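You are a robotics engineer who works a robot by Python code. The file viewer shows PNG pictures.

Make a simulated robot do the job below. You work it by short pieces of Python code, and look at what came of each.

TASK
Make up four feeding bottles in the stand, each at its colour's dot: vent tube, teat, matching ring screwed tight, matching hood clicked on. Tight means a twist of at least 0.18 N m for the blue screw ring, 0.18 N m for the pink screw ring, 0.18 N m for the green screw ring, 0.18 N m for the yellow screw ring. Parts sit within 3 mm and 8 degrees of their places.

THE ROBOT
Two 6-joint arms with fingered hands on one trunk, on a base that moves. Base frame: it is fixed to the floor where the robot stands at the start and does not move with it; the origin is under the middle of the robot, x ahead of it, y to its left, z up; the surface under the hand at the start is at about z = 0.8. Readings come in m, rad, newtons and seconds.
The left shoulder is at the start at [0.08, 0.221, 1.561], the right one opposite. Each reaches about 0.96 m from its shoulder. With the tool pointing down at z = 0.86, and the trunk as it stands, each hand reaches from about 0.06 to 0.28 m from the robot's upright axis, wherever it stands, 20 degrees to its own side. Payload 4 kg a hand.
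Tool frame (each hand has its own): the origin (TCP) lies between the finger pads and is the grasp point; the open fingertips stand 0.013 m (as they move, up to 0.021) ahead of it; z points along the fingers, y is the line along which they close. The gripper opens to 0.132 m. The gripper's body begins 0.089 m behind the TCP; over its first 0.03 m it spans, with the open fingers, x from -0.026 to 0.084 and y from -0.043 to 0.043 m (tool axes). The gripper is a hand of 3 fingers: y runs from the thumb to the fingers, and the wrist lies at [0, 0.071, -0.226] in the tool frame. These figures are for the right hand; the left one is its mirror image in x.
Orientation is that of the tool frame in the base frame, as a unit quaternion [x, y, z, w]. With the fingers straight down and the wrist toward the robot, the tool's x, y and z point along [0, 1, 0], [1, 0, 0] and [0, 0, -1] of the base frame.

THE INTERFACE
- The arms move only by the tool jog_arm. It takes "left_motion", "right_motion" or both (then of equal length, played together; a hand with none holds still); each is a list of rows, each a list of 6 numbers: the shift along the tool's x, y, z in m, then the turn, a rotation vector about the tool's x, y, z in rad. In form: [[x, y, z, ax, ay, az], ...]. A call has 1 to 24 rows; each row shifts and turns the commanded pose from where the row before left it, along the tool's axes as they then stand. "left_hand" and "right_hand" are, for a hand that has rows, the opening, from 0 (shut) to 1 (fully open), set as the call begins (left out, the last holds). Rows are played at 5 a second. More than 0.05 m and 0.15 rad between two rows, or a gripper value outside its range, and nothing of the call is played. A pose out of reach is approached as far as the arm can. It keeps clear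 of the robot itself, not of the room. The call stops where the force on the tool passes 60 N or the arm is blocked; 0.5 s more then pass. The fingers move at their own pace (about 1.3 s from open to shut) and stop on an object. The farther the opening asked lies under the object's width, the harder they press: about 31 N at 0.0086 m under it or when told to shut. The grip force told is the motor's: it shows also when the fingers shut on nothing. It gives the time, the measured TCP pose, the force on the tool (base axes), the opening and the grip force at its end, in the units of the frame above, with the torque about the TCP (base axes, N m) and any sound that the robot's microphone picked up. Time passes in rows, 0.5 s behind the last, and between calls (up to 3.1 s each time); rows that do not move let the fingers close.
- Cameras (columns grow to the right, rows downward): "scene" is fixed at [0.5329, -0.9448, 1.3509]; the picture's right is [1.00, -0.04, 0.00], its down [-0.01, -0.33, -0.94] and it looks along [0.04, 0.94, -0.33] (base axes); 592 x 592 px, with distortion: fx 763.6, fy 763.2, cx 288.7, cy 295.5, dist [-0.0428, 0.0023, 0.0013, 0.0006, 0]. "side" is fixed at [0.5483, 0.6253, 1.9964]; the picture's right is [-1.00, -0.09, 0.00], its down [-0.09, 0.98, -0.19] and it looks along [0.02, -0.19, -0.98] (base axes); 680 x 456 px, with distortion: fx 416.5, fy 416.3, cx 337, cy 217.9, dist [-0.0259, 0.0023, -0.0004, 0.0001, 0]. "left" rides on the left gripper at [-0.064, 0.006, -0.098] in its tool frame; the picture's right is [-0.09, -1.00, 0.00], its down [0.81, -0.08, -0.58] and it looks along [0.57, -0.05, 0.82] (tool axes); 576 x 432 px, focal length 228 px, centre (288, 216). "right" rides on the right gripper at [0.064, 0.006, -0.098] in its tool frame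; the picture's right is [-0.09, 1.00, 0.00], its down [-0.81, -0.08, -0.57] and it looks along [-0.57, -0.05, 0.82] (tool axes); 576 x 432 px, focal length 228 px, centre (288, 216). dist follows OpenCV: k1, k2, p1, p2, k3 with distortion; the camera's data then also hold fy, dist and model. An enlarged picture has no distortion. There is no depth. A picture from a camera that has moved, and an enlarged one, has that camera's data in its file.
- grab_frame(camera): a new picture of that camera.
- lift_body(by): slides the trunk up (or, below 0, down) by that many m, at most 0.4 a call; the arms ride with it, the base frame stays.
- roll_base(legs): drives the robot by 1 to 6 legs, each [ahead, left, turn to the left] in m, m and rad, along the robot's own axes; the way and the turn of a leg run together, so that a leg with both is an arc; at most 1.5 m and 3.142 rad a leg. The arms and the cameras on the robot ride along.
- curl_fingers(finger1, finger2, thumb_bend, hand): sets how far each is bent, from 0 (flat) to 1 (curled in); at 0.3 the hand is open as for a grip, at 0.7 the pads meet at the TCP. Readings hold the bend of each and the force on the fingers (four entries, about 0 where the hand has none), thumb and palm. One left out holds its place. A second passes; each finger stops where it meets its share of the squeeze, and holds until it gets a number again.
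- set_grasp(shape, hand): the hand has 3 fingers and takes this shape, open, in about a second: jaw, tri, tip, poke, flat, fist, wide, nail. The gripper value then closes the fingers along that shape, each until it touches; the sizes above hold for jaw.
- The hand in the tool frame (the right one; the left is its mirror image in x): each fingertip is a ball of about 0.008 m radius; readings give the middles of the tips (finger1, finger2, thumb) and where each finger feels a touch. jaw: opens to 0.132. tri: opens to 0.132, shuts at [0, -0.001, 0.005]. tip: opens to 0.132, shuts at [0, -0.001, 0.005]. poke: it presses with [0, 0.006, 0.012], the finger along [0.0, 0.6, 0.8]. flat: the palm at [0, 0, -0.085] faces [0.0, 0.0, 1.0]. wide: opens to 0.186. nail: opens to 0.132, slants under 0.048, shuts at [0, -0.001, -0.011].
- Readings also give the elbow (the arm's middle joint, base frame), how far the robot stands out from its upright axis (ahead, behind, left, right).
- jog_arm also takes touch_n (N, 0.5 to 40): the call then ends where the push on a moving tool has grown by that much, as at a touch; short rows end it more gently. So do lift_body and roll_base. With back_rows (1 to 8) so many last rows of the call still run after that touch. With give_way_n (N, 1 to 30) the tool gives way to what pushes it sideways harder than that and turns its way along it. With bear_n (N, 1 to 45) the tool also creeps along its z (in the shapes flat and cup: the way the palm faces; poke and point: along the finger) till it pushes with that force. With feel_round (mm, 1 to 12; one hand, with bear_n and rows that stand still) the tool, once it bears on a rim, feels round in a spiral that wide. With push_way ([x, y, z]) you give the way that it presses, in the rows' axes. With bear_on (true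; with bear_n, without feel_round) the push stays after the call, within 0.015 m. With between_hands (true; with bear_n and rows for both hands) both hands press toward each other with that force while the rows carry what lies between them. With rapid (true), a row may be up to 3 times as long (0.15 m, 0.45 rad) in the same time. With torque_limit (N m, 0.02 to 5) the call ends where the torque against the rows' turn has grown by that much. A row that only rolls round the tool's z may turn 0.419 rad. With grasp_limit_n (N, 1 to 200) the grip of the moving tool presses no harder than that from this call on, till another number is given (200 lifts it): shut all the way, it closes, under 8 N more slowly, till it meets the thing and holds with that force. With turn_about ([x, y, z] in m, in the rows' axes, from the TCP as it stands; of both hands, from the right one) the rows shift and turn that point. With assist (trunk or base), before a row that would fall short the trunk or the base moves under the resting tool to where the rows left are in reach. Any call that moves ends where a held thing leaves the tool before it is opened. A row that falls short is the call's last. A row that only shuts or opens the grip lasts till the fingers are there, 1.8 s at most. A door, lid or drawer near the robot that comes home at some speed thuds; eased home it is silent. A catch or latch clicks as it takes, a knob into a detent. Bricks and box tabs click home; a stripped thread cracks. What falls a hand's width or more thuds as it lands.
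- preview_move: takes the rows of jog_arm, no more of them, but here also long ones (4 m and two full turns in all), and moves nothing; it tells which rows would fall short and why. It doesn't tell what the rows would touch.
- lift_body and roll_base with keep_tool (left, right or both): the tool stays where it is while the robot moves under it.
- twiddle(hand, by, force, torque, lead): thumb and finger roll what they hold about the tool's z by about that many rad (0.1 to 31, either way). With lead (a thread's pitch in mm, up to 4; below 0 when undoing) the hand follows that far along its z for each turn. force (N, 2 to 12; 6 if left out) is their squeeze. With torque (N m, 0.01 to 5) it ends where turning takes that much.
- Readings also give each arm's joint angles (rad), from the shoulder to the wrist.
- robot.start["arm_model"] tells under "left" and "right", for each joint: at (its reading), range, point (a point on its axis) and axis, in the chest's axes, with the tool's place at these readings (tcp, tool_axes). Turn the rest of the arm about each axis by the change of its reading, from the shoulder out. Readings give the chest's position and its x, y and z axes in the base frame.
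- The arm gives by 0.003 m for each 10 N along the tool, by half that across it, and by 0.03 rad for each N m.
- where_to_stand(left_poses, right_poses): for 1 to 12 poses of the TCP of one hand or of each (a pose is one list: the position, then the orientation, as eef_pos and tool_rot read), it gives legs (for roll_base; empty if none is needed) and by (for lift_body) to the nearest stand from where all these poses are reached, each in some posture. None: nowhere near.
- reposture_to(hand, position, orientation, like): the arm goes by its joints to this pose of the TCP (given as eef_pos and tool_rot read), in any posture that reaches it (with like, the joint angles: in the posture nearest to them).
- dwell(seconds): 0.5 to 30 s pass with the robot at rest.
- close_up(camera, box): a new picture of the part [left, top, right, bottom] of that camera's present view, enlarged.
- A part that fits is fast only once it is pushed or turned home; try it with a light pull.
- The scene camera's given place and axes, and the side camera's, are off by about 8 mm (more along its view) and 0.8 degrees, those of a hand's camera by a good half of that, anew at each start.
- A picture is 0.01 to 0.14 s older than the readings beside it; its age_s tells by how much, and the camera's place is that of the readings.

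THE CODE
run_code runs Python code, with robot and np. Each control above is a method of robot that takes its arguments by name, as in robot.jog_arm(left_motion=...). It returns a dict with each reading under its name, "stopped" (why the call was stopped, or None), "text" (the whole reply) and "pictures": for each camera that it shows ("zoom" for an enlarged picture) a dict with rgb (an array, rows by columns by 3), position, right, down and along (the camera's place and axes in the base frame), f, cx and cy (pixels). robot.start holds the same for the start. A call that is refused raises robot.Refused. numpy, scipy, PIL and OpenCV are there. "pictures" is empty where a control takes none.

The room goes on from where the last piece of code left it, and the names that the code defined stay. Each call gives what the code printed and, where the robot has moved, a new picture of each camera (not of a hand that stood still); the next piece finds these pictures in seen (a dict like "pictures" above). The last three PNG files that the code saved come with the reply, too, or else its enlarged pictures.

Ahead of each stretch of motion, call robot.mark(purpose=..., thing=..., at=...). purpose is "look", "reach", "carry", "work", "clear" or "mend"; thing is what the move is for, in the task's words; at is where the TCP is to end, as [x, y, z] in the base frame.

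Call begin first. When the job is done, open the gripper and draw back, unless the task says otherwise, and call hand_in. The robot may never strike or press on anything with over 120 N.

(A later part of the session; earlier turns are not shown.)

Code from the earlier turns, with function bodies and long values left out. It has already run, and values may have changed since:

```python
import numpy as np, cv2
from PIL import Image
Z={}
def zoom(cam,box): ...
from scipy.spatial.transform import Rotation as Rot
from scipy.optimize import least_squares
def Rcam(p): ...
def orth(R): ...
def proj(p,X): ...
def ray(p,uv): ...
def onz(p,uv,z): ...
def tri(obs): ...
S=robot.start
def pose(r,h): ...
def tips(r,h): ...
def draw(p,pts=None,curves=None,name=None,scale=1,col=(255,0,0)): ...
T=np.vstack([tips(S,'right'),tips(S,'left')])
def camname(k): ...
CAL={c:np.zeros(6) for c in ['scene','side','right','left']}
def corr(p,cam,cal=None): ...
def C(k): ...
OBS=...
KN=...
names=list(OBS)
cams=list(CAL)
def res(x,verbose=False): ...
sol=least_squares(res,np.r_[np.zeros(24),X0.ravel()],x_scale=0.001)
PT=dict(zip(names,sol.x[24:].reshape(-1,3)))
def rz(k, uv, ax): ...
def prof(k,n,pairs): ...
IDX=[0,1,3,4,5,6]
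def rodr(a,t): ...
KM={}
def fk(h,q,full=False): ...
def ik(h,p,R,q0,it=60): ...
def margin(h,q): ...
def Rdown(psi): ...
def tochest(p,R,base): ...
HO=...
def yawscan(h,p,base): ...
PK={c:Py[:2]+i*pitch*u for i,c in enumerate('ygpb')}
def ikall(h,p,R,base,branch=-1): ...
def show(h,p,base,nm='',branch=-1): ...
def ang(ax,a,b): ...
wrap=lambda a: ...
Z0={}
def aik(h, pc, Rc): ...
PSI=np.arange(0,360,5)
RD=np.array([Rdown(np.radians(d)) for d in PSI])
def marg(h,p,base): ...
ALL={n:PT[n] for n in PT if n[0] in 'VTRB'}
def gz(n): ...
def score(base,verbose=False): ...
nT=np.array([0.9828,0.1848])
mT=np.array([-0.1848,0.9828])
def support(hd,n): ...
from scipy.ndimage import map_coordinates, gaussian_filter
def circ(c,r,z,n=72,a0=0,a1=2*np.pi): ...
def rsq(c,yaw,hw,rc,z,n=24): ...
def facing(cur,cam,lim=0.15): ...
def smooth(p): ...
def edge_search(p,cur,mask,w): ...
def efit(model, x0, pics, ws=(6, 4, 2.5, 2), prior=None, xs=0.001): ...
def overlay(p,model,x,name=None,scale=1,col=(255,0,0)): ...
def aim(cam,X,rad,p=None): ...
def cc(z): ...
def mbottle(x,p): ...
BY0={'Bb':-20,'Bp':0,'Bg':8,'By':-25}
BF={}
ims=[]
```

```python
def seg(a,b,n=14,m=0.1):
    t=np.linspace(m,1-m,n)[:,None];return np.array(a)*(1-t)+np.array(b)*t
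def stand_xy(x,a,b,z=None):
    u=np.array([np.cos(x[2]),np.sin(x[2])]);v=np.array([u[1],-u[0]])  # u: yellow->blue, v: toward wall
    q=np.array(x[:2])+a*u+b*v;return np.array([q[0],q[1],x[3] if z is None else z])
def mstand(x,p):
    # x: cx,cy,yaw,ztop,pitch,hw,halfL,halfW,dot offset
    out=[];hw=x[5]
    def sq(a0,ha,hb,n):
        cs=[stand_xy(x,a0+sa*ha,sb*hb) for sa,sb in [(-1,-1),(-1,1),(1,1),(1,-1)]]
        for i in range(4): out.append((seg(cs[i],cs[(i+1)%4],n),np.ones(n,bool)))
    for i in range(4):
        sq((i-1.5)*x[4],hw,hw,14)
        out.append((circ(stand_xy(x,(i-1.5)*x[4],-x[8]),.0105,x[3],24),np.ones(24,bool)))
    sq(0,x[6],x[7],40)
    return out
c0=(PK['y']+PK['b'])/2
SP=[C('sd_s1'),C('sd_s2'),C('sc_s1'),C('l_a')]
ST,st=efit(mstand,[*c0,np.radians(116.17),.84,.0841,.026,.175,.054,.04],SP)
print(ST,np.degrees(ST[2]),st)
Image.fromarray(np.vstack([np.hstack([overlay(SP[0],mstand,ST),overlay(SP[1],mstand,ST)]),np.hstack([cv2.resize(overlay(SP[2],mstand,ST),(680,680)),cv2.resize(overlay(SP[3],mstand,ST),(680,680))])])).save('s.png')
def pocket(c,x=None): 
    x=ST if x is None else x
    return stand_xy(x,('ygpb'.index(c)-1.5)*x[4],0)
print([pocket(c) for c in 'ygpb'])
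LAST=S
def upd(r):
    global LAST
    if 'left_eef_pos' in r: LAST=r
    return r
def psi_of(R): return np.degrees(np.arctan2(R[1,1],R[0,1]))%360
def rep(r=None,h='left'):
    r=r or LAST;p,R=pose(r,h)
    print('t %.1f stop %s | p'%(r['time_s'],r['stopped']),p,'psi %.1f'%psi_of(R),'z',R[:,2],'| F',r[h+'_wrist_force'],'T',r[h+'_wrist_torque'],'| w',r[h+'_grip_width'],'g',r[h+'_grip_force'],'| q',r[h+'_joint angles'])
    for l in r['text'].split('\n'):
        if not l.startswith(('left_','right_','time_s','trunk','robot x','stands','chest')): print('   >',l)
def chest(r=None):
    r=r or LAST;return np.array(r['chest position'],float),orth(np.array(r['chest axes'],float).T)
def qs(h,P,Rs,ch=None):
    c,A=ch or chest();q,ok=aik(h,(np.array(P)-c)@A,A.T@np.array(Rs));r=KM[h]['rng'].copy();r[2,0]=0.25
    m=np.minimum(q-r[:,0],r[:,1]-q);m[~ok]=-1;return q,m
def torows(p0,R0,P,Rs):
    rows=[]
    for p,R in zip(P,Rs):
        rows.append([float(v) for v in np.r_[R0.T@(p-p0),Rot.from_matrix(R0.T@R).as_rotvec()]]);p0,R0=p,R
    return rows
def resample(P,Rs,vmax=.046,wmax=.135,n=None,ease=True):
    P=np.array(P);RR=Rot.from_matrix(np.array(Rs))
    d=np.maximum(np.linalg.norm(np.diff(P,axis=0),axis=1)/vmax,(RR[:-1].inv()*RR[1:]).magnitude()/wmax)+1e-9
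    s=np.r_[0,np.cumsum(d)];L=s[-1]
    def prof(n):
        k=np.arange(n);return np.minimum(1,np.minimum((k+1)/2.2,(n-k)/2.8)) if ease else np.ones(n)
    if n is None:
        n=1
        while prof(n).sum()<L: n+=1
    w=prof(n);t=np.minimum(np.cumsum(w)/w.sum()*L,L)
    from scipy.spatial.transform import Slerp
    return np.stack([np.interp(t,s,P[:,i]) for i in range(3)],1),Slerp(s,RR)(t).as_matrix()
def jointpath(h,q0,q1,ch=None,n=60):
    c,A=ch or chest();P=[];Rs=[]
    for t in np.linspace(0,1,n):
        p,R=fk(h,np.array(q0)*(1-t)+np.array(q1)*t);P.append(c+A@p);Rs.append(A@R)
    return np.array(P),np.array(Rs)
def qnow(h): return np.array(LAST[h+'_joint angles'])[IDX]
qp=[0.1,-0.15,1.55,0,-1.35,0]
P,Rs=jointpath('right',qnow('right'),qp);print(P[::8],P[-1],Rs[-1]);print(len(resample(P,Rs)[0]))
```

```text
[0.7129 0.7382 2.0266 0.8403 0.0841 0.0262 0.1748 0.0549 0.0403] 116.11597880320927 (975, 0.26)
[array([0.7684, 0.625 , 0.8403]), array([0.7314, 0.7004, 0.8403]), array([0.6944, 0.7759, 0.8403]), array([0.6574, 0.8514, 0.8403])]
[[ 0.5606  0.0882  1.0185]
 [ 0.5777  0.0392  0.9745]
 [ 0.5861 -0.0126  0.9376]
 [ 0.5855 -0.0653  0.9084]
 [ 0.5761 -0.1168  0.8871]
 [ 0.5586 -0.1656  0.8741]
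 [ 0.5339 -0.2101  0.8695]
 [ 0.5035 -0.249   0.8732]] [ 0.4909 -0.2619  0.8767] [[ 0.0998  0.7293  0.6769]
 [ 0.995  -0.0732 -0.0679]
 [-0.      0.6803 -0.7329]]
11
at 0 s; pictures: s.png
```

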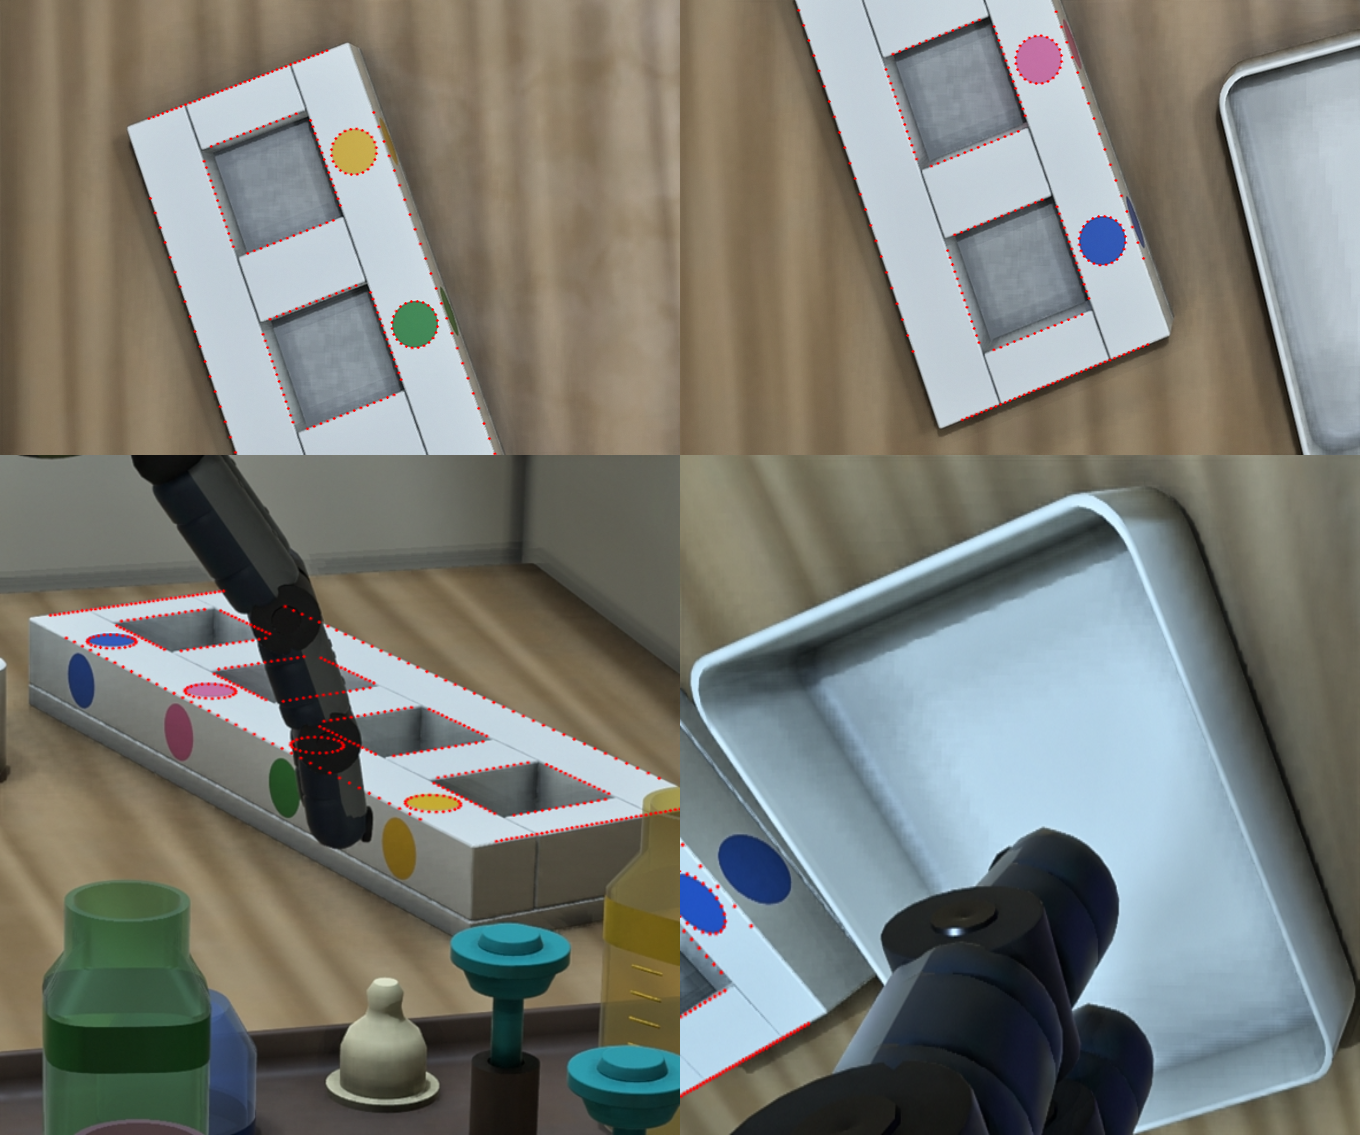

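```python
qp=[0.25,-0.25,2.1,0,-1.85,0]
P,Rs=jointpath('right',qnow('right'),qp);print(P[::6],P[-1],Rs[-1])
pr,Rr=pose(S,'right');pl,Rl=pose(S,'left')
from scipy.spatial.transform import Slerp
t=np.linspace(0,1,60)
Pr=pr[None]*(1-t[:,None])+np.array([0.44,-0.31,1.05])*t[:,None]
Rr2=Slerp([0,1],Rot.from_matrix([Rr,Rs[-1]]))(t).as_matrix()
Pr_,Rr_=resample(Pr,Rr2,n=13)
print(qs('right',Pr_,Rr_)[0])
Pl=pl[None]*(1-t[:,None])+np.array([0.26,0.739,1.01])*t[:,None]
Pl_,Rl_=resample(Pl,[Rdown(np.radians(-78*s)) for s in t],n=13)
print(qs('left',Pl_,Rl_)[1].min(1))
rowsR=torows(pr,Rr,Pr_,Rr_);rowsL=torows(pl,Rl,Pl_,Rl_)
print(robot.preview_move(left_motion=rowsL,right_motion=rowsR)['text'])
base=(0.07,0.145,-0.6,1.385);print('gap table %.3f cart %.3f'%(0.451-np.array(base[:2])@nT-support(base[2],nT),0.55-np.array(base[:2])@mT-support(base[2],mT)))
o=score(base,True)
```

```text
[[ 0.5606  0.0882  1.0185]
 [ 0.5786  0.044   0.9975]
 [ 0.589  -0.0024  0.9811]
 [ 0.5919 -0.0497  0.9694]
 [ 0.5873 -0.0968  0.9628]
 [ 0.5757 -0.1424  0.9612]
 [ 0.5575 -0.1855  0.965 ]
 [ 0.5334 -0.2252  0.9742]
 [ 0.5045 -0.2607  0.9887]
 [ 0.4715 -0.2915  1.0085]] [ 0.4417 -0.3132  1.0289] [[ 0.2474  0.7422  0.6228]
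 [ 0.9689 -0.1895 -0.1591]
 [-0.      0.6428 -0.766 ]]
[[-0.4965  0.7458  0.7411  0.3467 -2.0685  0.5806]
 [-0.4678  0.5964  1.0227  0.327  -2.1531  0.6042]
 [-0.4327  0.4718  1.2446  0.2937 -2.2021  0.6014]
 [-0.3932  0.3655  1.4228  0.253  -2.2271  0.5794]
 [-0.3484  0.2695  1.5733  0.208  -2.2347  0.5427]
 [-0.2971  0.1804  1.7031  0.1615 -2.2272  0.4939]
 [-0.2381  0.0964  1.8158  0.1163 -2.2056  0.4353]
 [-0.1697  0.017   1.9131  0.0751 -2.1706  0.3682]
 [-0.0903 -0.0577  1.9958  0.0406 -2.1229  0.2933]
 [ 0.0018 -0.1267  2.0641  0.0153 -2.0639  0.2107]
 [ 0.1079 -0.1881  2.1177  0.0011 -1.9957  0.1198]
 [ 0.1925 -0.2261  2.1469 -0.001  -1.9431  0.0495]
 [ 0.2375 -0.243   2.1586  0.0007 -1.9162  0.0126]]
[0.1155 0.1715 0.2358 0.3022 0.3704 0.4395 0.5089 0.5778 0.6452 0.7101 0.6678 0.5786 0.5325]
right hand would fall short: row 1, 2, 3, 4, 5, 6, 7, 8, 9, 10, 11, 12, 13 (row 1: joint 5 at its end (1 is at the shoulder); short by 0.016 m and 0.035 rad; another posture of the arm reaches the last pose; with assist the robot looks for a place from which the rows are in reach)
left fingertips at the last pose, as now bent (base frame): [[0.263, 0.662, 1.006], [0.287, 0.667, 1.006], [0.244, 0.811, 1.007]]
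right fingertips at the last pose, as now bent (base frame): [[0.5, -0.315, 1.096], [0.494, -0.338, 1.096], [0.386, -0.298, 1.001]]
gap table 0.038 cart 0.075
 V1 ............+++###|#########++....++#|###########+++....|..................
 V2 ................++|+##########++....+|+##########+++....|..................
 V3 ..................|.++++########++...|..+#########+++...|..................
 V4 ..................|.....+++########++|....++########+++.|..................
 T1 .........+++######|########++....+###|###########+++....|..................
 T2    ........+++####|###########+....++|##############++++|........          
 T3 ..................|....+++###########|++....+###########|+++...............
 T4 ..................|....+++++++++++++.|....+++++++++++++.|..................
 Rp                 .+|############++...+|+############++.  |                  
 Rb .............+++##|##########++....+#|###########+++....|..................
 Ry .............+++##|########+....++###|#######++.........|..................
 Rg .................+|++###########+....|++##########+++...|..................
 Bb .............++++#|######++.....++###|####++++..........|..................
 Bp ..................|++++####++.....++#|###++++...........|..................
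 Bg ..................|.......+++++++++..|...+++++++++......|..................
 By ..................|....++++########++|.....++########+++|..................
 Hg                   |      .+++++...+++|+..               |                  
 Hy      .........++++|##############+...|.++##############+|++..........      
 Hb ..................|.....+++#########+|+....++#########++|+.................
 Hp .................+|+++++++++++++...++|++++++++++++......|..................
 Py .             ....|.......++++#######|###++.....+#######|####+++...........
 Pg                   | .......+++#######|#####++....++#####|######++++......  
 Pp                   |        .++#######|######++....++####|#########++.      
 Pb                   |               .++|########+....++###|#####++.
at 0 s; pictures: scene, side
```

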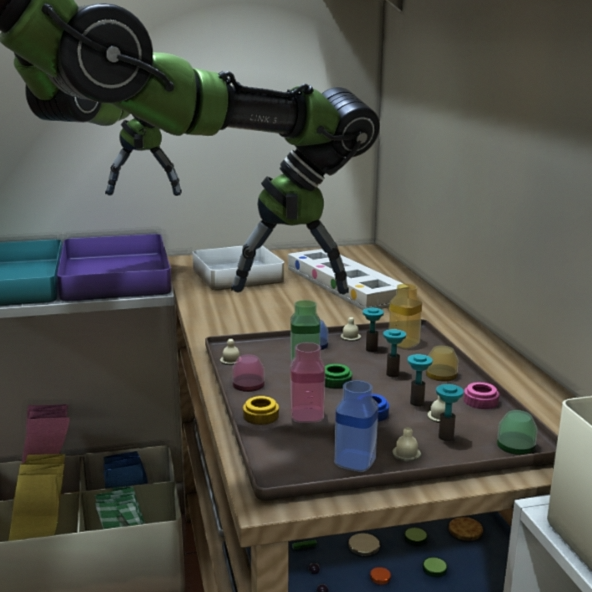

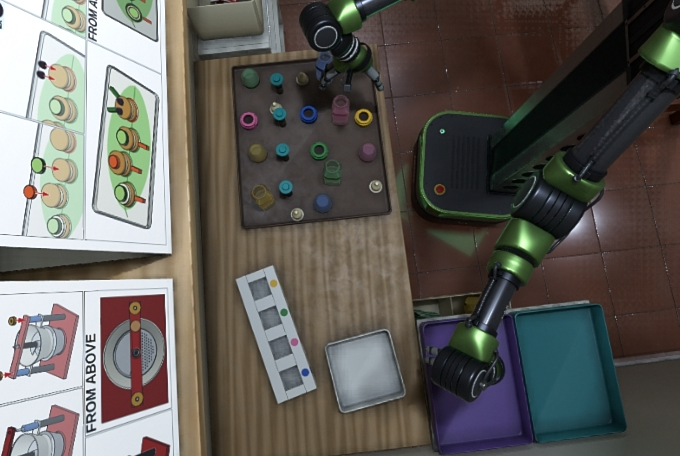

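```python
q0=qnow('right');qp=np.array([0.25,-0.2,2.05,0,-1.8,0]);c,A=chest()
P=[];Rs=[]
for s in np.linspace(0,1,60):
    w=np.array([s,s,1-(1-s)**1.28,s,1-(1-s)**1.5,s]);p,R=fk('right',q0+(qp-q0)*w);P.append(c+A@p);Rs.append(A@R)
P=np.array(P);P+=(pr-P[0])
Pr_,Rr_=resample(P,Rs,n=14);print(Pr_[:,2],Pr_[-1]);print(qs('right',Pr_,Rr_)[1].min(1))
Pl_,Rl_=resample(Pl,[Rdown(np.radians(-78*s)) for s in t],n=14)
rowsR=torows(pr,Rr,Pr_,Rr_);rowsL=torows(pl,Rl,Pl_,Rl_)
pv=robot.preview_move(left_motion=rowsL,right_motion=rowsR);print(pv['text'],pv.keys())
print(np.abs(np.array(rowsR)[:,:3]).max(),min((p+R@[0,-.075,.012])[2] for p,R in zip(Pr_,Rr_)))
if 'fall short' not in pv['text'] and Pr_[:,2].min()>0.995:
    robot.mark(purpose='clear',thing='right hand out of the way over the tray',at=[float(v) for v in Pr_[-1]])
    r=upd(robot.jog_arm(left_motion=rowsL,right_motion=rowsR,left_hand=0.5));print(r['text'])
```

```text
[1.0112 1.0058 1.0029 1.0028 1.0051 1.0092 1.0147 1.0208 1.0269 1.0323 1.0359 1.0361 1.0323 1.0279] [ 0.4737 -0.319   1.0279]
[0.0287 0.0447 0.0654 0.0869 0.1078 0.1277 0.1462 0.1629 0.1779 0.1911 0.2019 0.21   0.2134 0.214 ]
every row is in reach
left fingertips at the last pose, as now bent (base frame): [[0.263, 0.662, 1.006], [0.287, 0.667, 1.006], [0.244, 0.811, 1.007]]
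right fingertips at the last pose, as now bent (base frame): [[0.532, -0.323, 1.076], [0.526, -0.346, 1.076], [0.422, -0.307, 0.976]] dict_keys(['stopped', 'text', 'every row is in reach', 'left fingertips at the last pose, as now bent (base frame)', 'right fingertips at the last pose, as now bent (base frame)', 'pictures'])
0.03898424623386564 0.9638935255474265
time_s: 4.0
left_eef_pos: [0.2597, 0.7384, 1.0116]
left_tool_rot: [0.994, 0.105, 0.0, 0.0]
left_wrist_force: [0.2, -0.4, 0.7]
left_wrist_torque: [0.04, 0.01, 0.0]
left_grip_width: 0.0655
left_grip_force: 0.0
left_shape: jaw
left_bend: [0.5, 0.5, 0.5]
left_finger forces: [0.0, 0.0, 0.0, 0.0, 0.1, 0.1]
left_fingertips: [[-0.0119, 0.0415, 0.0053], [0.0116, 0.041, 0.0051], [0.0002, -0.0411, 0.004]]
left_joint angles: [1.164, 0.29, 0.0, 1.466, -0.41, -1.189, -2.482]
left_elbow: [0.136, 0.3515, 1.2129]
right_eef_pos: [0.4728, -0.319, 1.0292]
right_tool_rot: [0.736, 0.571, 0.223, 0.289]
right_wrist_force: [0.8, -0.3, 0.1]
right_wrist_torque: [-0.01, 0.01, 0.0]
right_grip_width: 0.1319
right_grip_force: 0.1
right_shape: jaw
right_bend: [0.3, 0.3, 0.3]
right_finger forces: [0.1, 0.1, 0.0, 0.1, 0.0, 0.1]
right_fingertips: [[0.0122, 0.0744, 0.0041], [-0.0117, 0.074, 0.005], [0.0003, -0.0746, 0.0041]]
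right_joint angles: [0.248, -0.201, 0.0, 2.047, -0.002, -1.796, 0.005]
right_elbow: [0.0449, -0.2131, 1.1848]
left joints allow a turn about the tool's z of: [0.349, -1.571]
right joints allow a turn about the tool's z of: [2.443, -2.967]
trunk travel left (down, up): [-0.814, 0.026]
robot x, y, heading: [-0.0004, 0.0002, 0.001]
stands out: [0.544, 0.29, 0.813, 0.355]
chest position: [0.0011, 0.0013, 1.5608]
chest axes: [[1.0, 0.0, -0.0012], [0.0, 1.0, -0.001], [0.0012, 0.001, 1.0]]
at 4 s; pictures: scene, right, left, side
```

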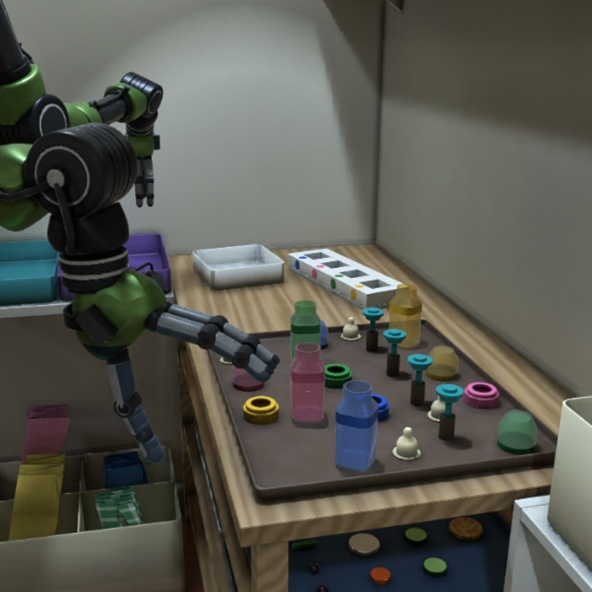

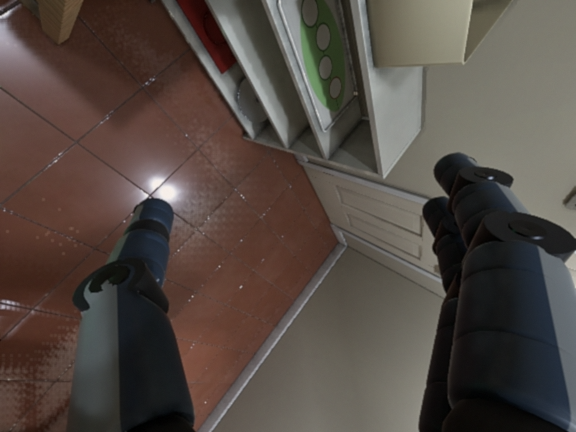

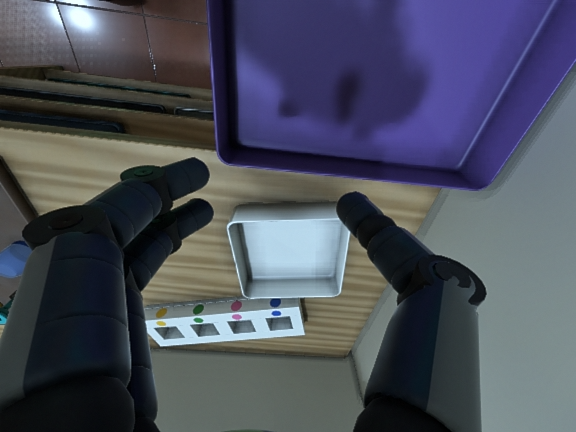

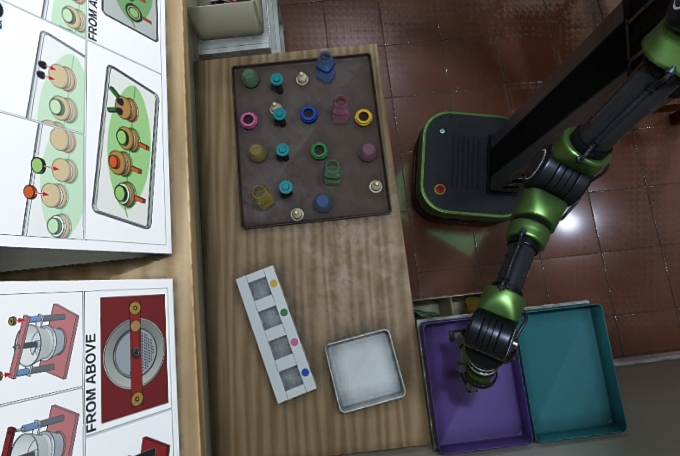

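```python
LIB=[]
def keep(z,tag):
    z['tag']=tag;z['t']=LAST['time_s'];z['r']={k:v for k,v in LAST.items() if k not in('pictures','text')};LIB.append(z);return z
def zc(cam,box):
    z=zoom(cam,box);z['cam']=cam;return z
z1=keep(zc('left',[130,230,330,380]),'stand')
z2=zc('left',[0,20,240,200])
l1=corr(seen['left'],'left')
print(tri([(cc(z2),(290,262)),(C('sc_low'),(186,254))]))
ed=lambda d,z:np.array([[*(d*nT+l*mT),z] for l in np.linspace(-.1,.7,80)])
draw(cc(z2),curves=[ed(.451,.8),ed(.451,0.0),ed(.451,.26)],name='a.png')
draw(corr(seen['side'],'side'),curves=[ed(.451,.8),ed(.451,0.0)],name='b.png',scale=2)
overlay(cc(z1),mstand,ST,'c.png',2);
```

```text
(array([0.4011, 0.4302, 0.6219]), [0.019370453943951354, 0.019370453943951312])
at 4 s; pictures: a.png, b.png, c.png
```

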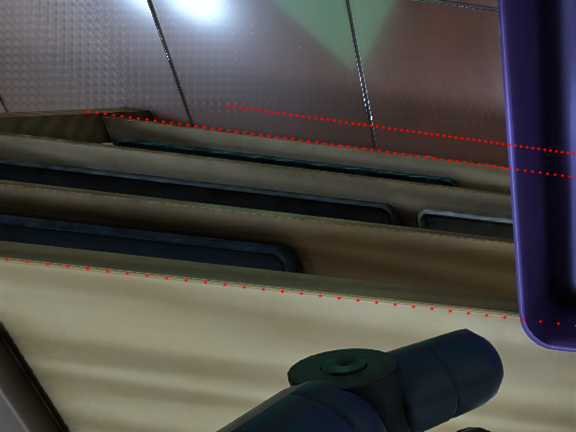

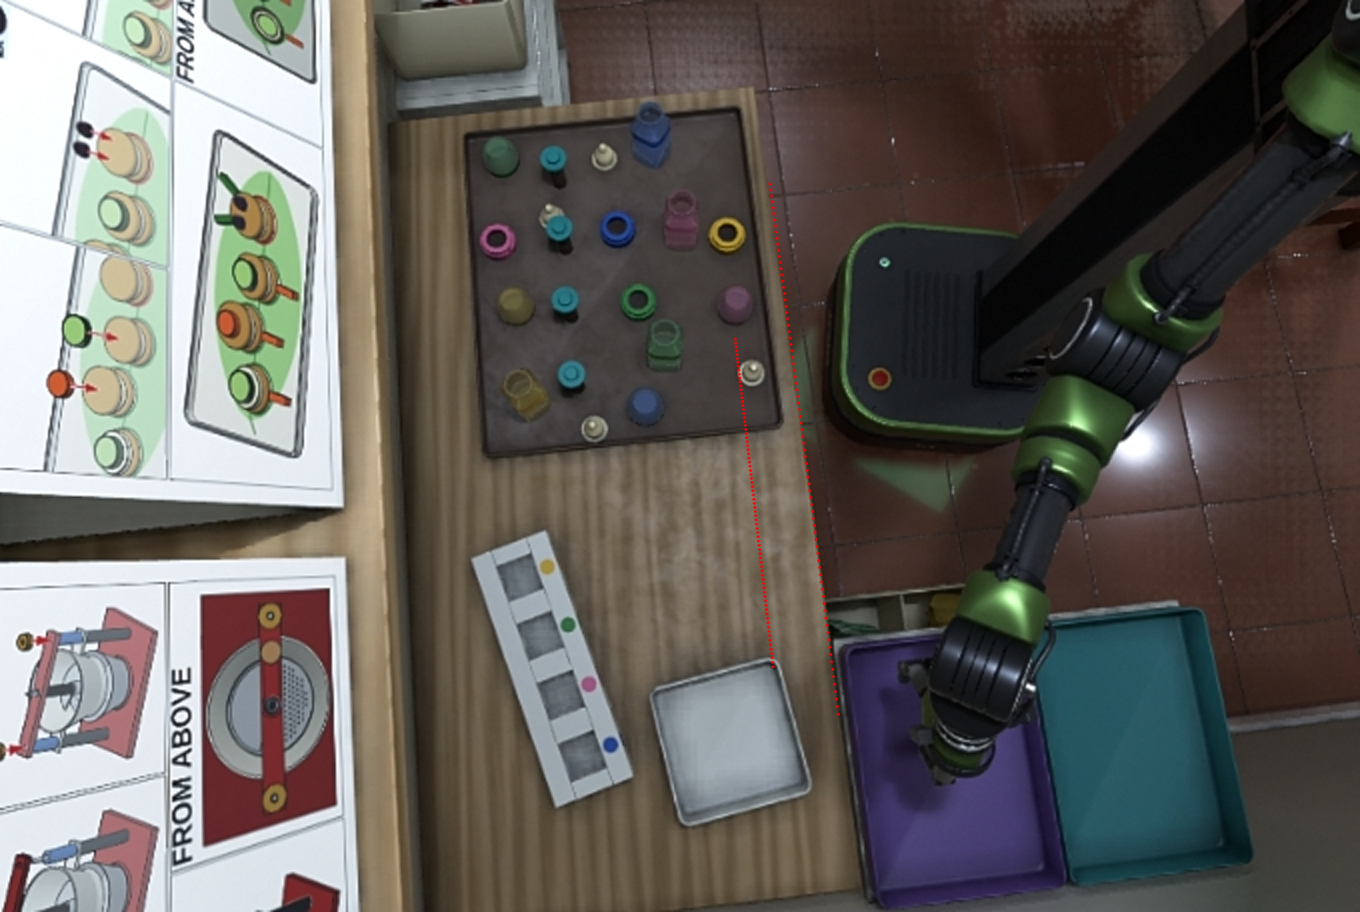

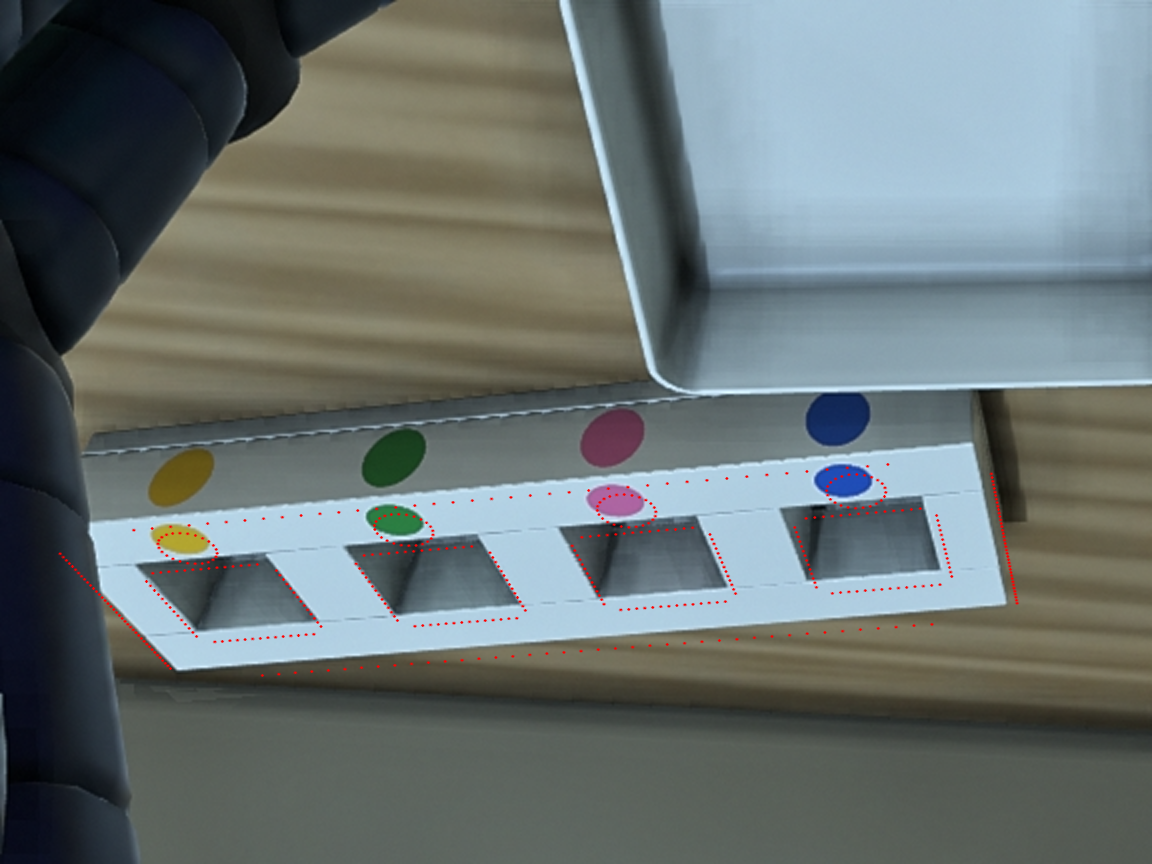

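```python
robot.mark(purpose='reach',thing='yellow bottle',at=[0.70,0.61,1.01])
r=upd(robot.roll_base(legs=[[0.0244,0.1616,-0.6]]));rep(r);print(r['robot x, y, heading'],r['right_eef_pos'],r['chest position'])
if r['stopped'] is None:
    r=upd(robot.lift_body(by=-0.175,keep_tool='left'));print(r['text'])
```

```text
t 6.9 stop None | p [0.6997 0.6089 1.0118] psi 247.6 z [ 0. -0. -1.] | F [0.3, -0.1, -0.5] T [0.03, 0.01, 0.05] | w 0.0655 g 0.1 | q [1.166, 0.288, 0.0, 1.47, -0.41, -1.187, -2.482]
[0.066, 0.145, -0.599] [0.2793, -0.3839, 1.0286] [0.0729, 0.1457, 1.5618]
time_s: 10.0
left_eef_pos: [0.6996, 0.6098, 1.0119]
left_tool_rot: [0.981, -0.194, 0.001, 0.0]
left_wrist_force: [0.1, 0.6, -0.9]
left_wrist_torque: [-0.02, 0.01, 0.02]
left_grip_width: 0.0655
left_grip_force: 0.1
left_shape: jaw
left_bend: [0.5, 0.5, 0.5]
left_finger forces: [0.0, 0.1, 0.0, 0.0, 0.0, 0.0]
left_fingertips: [[-0.0119, 0.0415, 0.0053], [0.0116, 0.041, 0.0051], [0.0002, -0.0411, 0.004]]
left_joint angles: [1.166, 0.429, 0.0, 1.792, -0.379, -1.616, -2.663]
left_elbow: [0.4197, 0.3858, 1.0632]
right_eef_pos: [0.2802, -0.3827, 0.8542]
right_tool_rot: [0.871, 0.328, 0.128, 0.343]
right_wrist_force: [-0.9, -0.1, 0.0]
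right_wrist_torque: [-0.03, -0.02, -0.01]
right_grip_width: 0.1319
right_grip_force: 0.1
right_shape: jaw
right_bend: [0.3, 0.3, 0.3]
right_finger forces: [0.1, 0.0, 0.0, 0.1, 0.0, 0.0]
right_fingertips: [[0.0122, 0.0744, 0.0041], [-0.0117, 0.074, 0.005], [0.0003, -0.0746, 0.0041]]
right_joint angles: [0.246, -0.201, 0.0, 2.049, -0.002, -1.798, 0.007]
right_elbow: [-0.0107, -0.0506, 1.0103]
trunk travel left (down, up): [-0.639, 0.201]
robot x, y, heading: [0.066, 0.145, -0.599]
stands out: [0.544, 0.29, 0.813, 0.355]
chest position: [0.0734, 0.1473, 1.3864]
chest axes: [[0.8252, -0.5649, -0.0014], [0.5649, 0.8252, -0.0012], [0.0018, 0.0002, 1.0]]
at 10 s; pictures: scene, right, left, side
```

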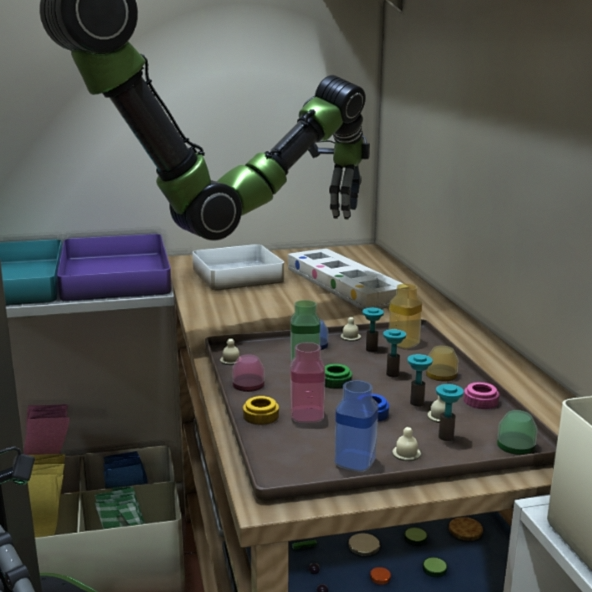

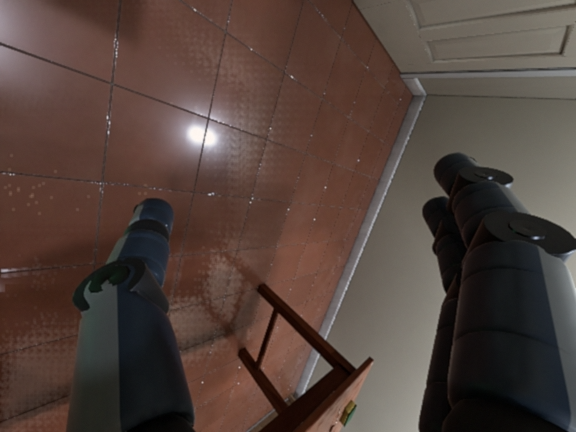

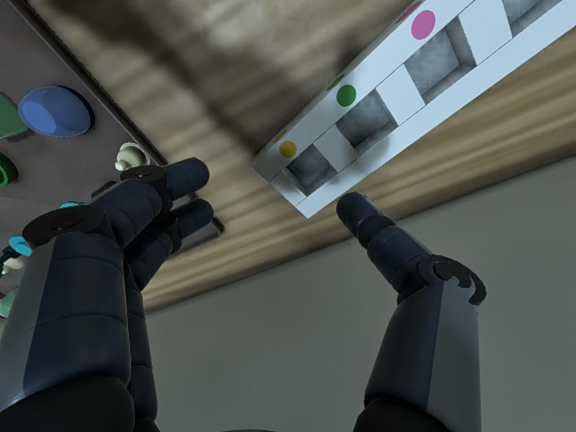

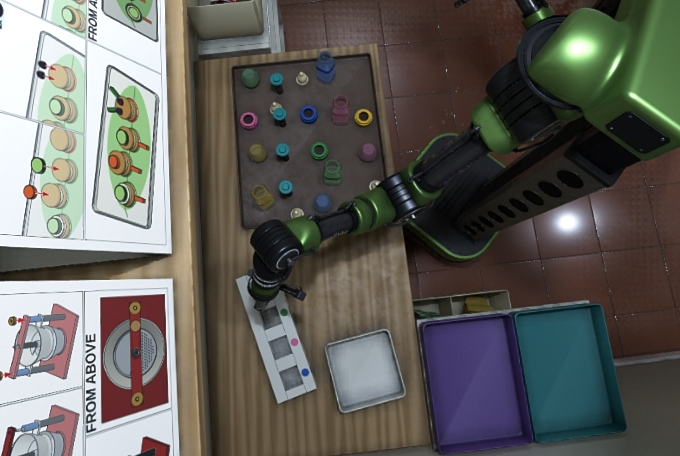

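```python
z3=keep(zc('left',[230,0,530,225]),'stand')
z4=keep(zc('left',[140,130,400,325]),'tips')
z5=keep(aim('scene',pose(LAST,'left')[0]+[0,0,.02],.05),'tips')
z6=keep(zc('left',[0,60,180,195]),'tray')
TL=tips(LAST,'left')
overlay(cc(z3),mstand,ST,'a.png',2);draw(cc(z4),TL,name='b.png',scale=2);draw(cc(z5),TL,name='c.png');
```

```text
at 10 s; pictures: a.png, b.png, c.png
```

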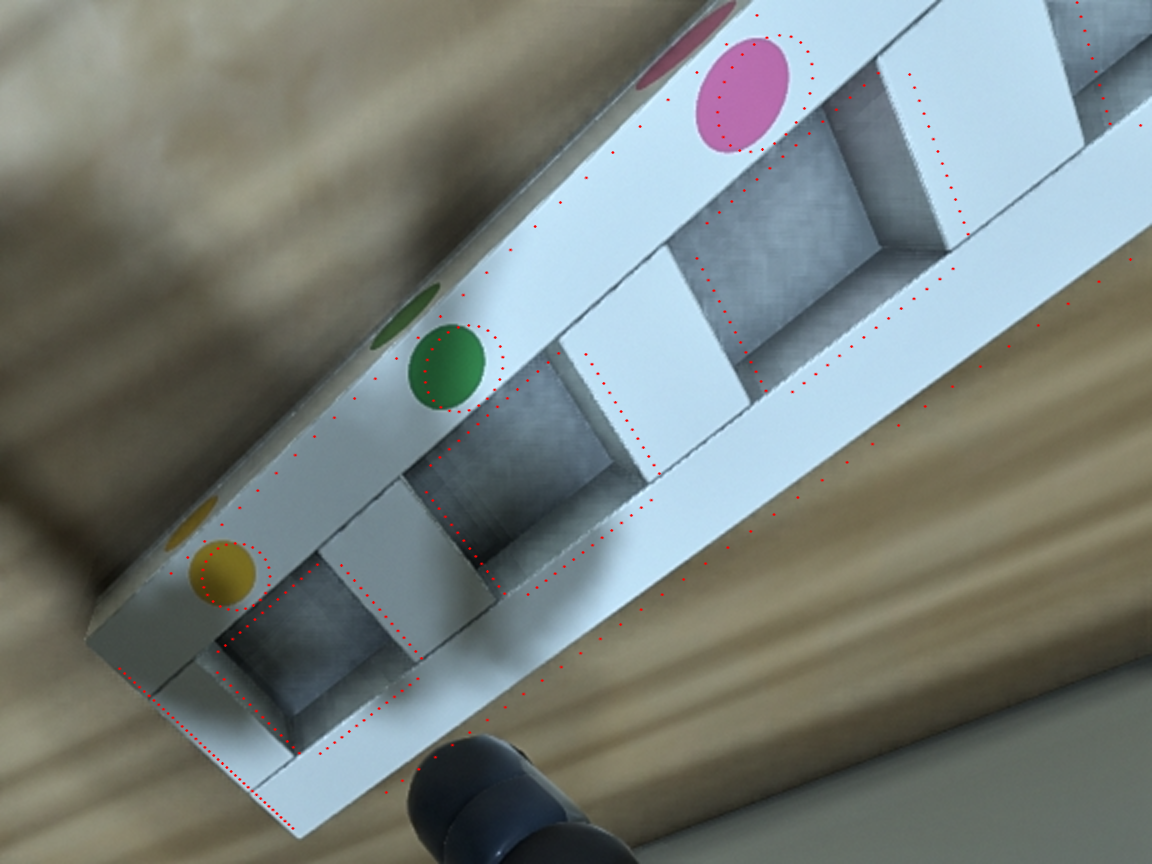

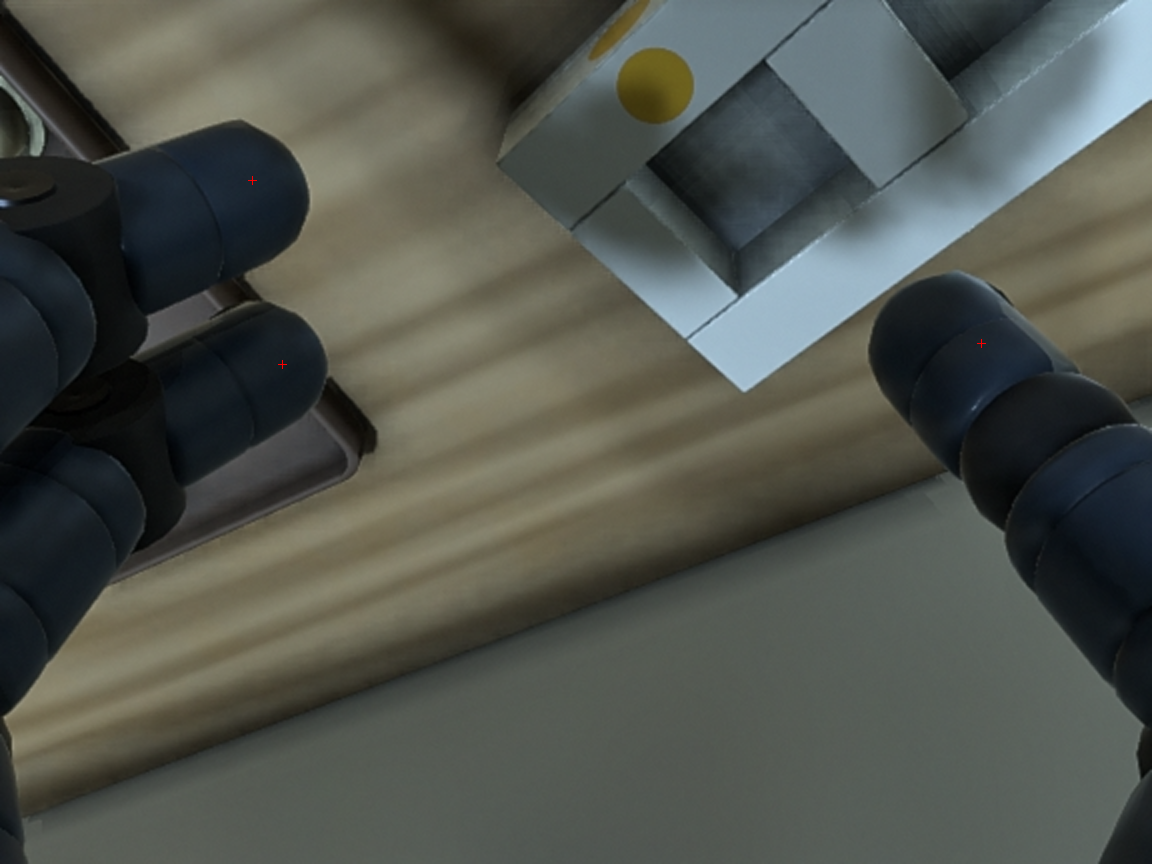

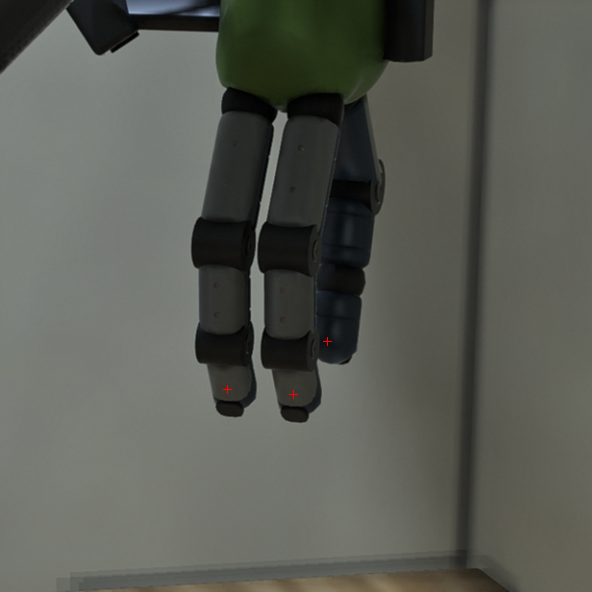

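```python
Z['l_1']=z1;Z['l_3']=z3;Z['l_4']=z4;Z['sc_t3']=z5
h2=lambda u,v:((u+.5)/2-.5,(v+.5)/2-.5)
for n,k,u,v in [('Sdy','l_3',222.5,573),('Sdp','l_3',743,95),('Sc1','l_3',86,638),('Sy1','l_3',195,657),('Sy2','l_3',295,756),('Sy3','l_3',417,662),('Sdy','l_1',180,539),('Sdp','l_1',615,500),('Sdb','l_1',843,480),('Sc2','l_1',973,443)]:
    OBS[n].append((k,*h2(u,v)))
KN+=[('l_4',*h2(237,195),TL[0],3),('l_4',*h2(265,370),TL[1],3),('l_4',*h2(937,343),TL[2],3),('l_a',318,290,T[3],5),('sc_t3',337,343,TL[2],2.5)]
KN+=[('r1',408,255,T[0],3),('r1',380,312,T[1],3)]
sol=least_squares(res,sol.x,x_scale=0.001)
res(sol.x,True)
for i,c in enumerate(cams): CAL[c]=sol.x[6*i:6*i+6].copy();print(c,CAL[c])
PT=dict(zip(names,sol.x[24:].reshape(-1,3)))
for n in ['V1','T4','By','Bb','Sdy','Sdb']: print(n,PT[n])
print(sol.cost)
```

```text
T1 sd_a [ 1.5925 -0.2639]
Ry sd_c [-0.6511 -1.3276]
Bp sd_t1 [-0.7394  2.2171]
Bp r_a [0.8233 1.6701]
Sdp sc_s1 [-0.6624  1.2518]
Sdb sc_s1 [-0.3015  1.6052]
Sy1 sc_s1 [ 1.734  -1.6042]
Sy1 sd_s1 [ 1.555  -0.0892]
Sy2 sc_s1 [1.6354 0.2073]
Sy2 sd_s1 [1.2125 0.5003]
kn sc_t1 [-2.089  -0.8485]
kn sc_t1 [3.891  2.7305]
kn sc_t2 [ 1.1103 -2.6976]
kn sc_t2 [1.7531 0.6749]
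kn sd_t1 [ 1.7046 -3.1808]
kn sd_t1 [-0.1432 -3.6133]
kn l_4 [-1.8491 -1.2175]
kn l_4 [-0.5466 -0.5748]
kn l_4 [2.0375 3.5637]
kn l_a [ 4.0939 -7.0164]
kn sc_t3 [-3.3583 -2.5042]
kn r1 [-4.2077 -7.6471]
kn r1 [-1.405  -3.8041]
scene [-0.0033  0.0024  0.0031  0.0061 -0.0071 -0.0055]
side [-0.0029  0.0025 -0.0068  0.0004 -0.0018 -0.0035]
right [-0.0055 -0.0013  0.0045  0.0008 -0.001  -0.007 ]
left [ 0.0053 -0.0005  0.0013 -0.0043  0.0085 -0.0028]
V1 [0.786  0.0186 0.8839]
T4 [0.4671 0.2985 0.845 ]
By [0.7862 0.3705 0.9172]
Bb [ 0.6481 -0.0443  0.9171]
Sdy [0.7301 0.6083 0.8407]
Sdb [0.6186 0.834  0.8406]
52.619503177316425
at 10 s; pictures: none, as the robot has not moved
```

```python
def curve(pts,rad=0.05):
    pts=[np.array(p,float) for p in pts]
    pts=[p for i,p in enumerate(pts) if i==0 or np.linalg.norm(p-pts[i-1])>1e-6]
    if len(pts)==1: return np.array([pts[0]]*40)+np.linspace(0,1e-6,40)[:,None]
    rads=list(rad) if np.ndim(rad) else [rad]*(len(pts)-2)
    out=[pts[0]]
    def line(b):
        a=out[-1];n=max(2,int(np.linalg.norm(b-a)/.002));out.extend(a+(b-a)*t for t in np.linspace(0,1,n+1)[1:])
    for i in range(1,len(pts)-1):
        a,b,c=pts[i-1:i+2];la=np.linalg.norm(b-a);lc=np.linalg.norm(c-b)
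        ra=min(rads[i-1],la*(.5 if i>1 else .6));rc=min(rads[i-1]*1.5,lc*(.5 if i<len(pts)-2 else .6))
        s=b+(a-b)/la*ra;e=b+(c-b)/lc*rc;line(s)
        out.extend((1-t)**2*s+2*t*(1-t)*b+t*t*e for t in np.linspace(0,1,25)[1:])
    line(pts[-1]);return np.array(out)
def shoulder():
    c,A=chest();return c+A@KM['left']['pt'][1]
def plan(pts,psi1,rad=0.05,start=None,vmax=.046,bump=0.,R1=None):
    p0,R0=start or pose(LAST,'left')
    P=curve([p0]+list(pts),rad);psi0=psi_of(R0)
    sh=shoulder();az=np.degrees(np.unwrap(np.arctan2(P[:,1]-sh[1],P[:,0]-sh[0])))
    dh=np.r_[0,np.cumsum(np.linalg.norm(np.diff(P[:,:2],axis=0),axis=1))]
    if dh[-1]<0.02:
        s=np.linspace(0,1,len(P));psi=psi0+(psi1-psi0)*s
    else:
        s=dh/dh[-1];psi=az+(psi0-az[0])*(1-s)+(psi1-az[-1])*s+bump*np.sin(np.pi*s)
    e0=Rot.from_matrix(R0@Rdown(np.radians(psi0)).T).as_rotvec()
    e1=np.zeros(3) if R1 is None else np.array(R1,float)
    Rs=[Rot.from_rotvec(e0*(1-t)+e1*t).as_matrix()@Rdown(np.radians(a)) for a,t in zip(psi,s)]
    P_,Rs_=resample(P,Rs,vmax=vmax)
    q,m=qs('left',P_,Rs_)
    return dict(rows=torows(p0,R0,P_,Rs_),P=P_,R=Rs_,q=q,m=m.min(1),j=m.argmin(1))
def run(pl,hand=None,verbose=True,**kw):
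    assert pl['m'].min()>0.02,('margin',pl['m'],pl['j'])
    assert len(pl['rows'])<=24,len(pl['rows'])
    if hand is not None: kw['left_hand']=float(hand)
    r=upd(robot.jog_arm(left_motion=pl['rows'],**kw))
    if verbose: rep(r);print('   err mm',(pose(r,'left')[0]-pl['P'][-1])*1000)
    return r
def mark(purpose,thing,at): robot.mark(purpose=purpose,thing=thing,at=[float(v) for v in at])
def mg(p,psi): 
    q,m=qs('left',[p],[Rdown(np.radians(psi))]);return round(float(m.min()),2),int(m.argmin())
for psi in (245,250,255,260): print(psi,mg([*PT['By'][:2],.914],psi),mg([*PT['By'][:2],.98],psi),mg([*pocket('y')[:2],.98],psi-17.4),mg([*pocket('y')[:2],.914],psi-17.4))
pl=plan([[*PT['By'][:2],1.0],[*PT['By'][:2],.955]],252,rad=.06);print(pl['P'],pl['m'])
mark('reach','yellow bottle',[*PT['By'][:2],.914])
r=run(pl,hand=0.45)
```

```text
245 (0.43, 4) (0.29, 4) (0.11, 5) (0.14, 5)
250 (0.38, 4) (0.25, 4) (0.2, 5) (0.24, 5)
255 (0.34, 4) (0.21, 4) (0.28, 5) (0.33, 5)
260 (0.29, 4) (0.16, 4) (0.37, 5) (0.43, 5)
[[0.7065 0.5908 1.011 ]
 [0.7202 0.5528 1.0091]
 [0.7353 0.5111 1.007 ]
 [0.7504 0.4693 1.0049]
 [0.7656 0.4275 1.0028]
 [0.7804 0.3866 0.9949]
 [0.7862 0.3705 0.9709]
 [0.7862 0.3705 0.955 ]] [0.3795 0.3441 0.3066 0.2706 0.2364 0.2165 0.2503 0.2822]
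t 12.2 stop None | p [0.7856 0.3679 0.9543] psi 251.8 z [-0.0056  0.0029 -1.    ] | F [-1.0, 0.9, -0.2] T [0.02, -0.01, 0.0] | w 0.0591 g 0.1 | q [0.635, 0.4, 0.0, 1.651, -0.658, -1.73, -2.14]
   > left joints allow a turn about the tool's z of: [0.873, -0.524]
   err mm [-0.6109 -2.6061 -0.7   ]
at 13 s; pictures: scene, left, side
```

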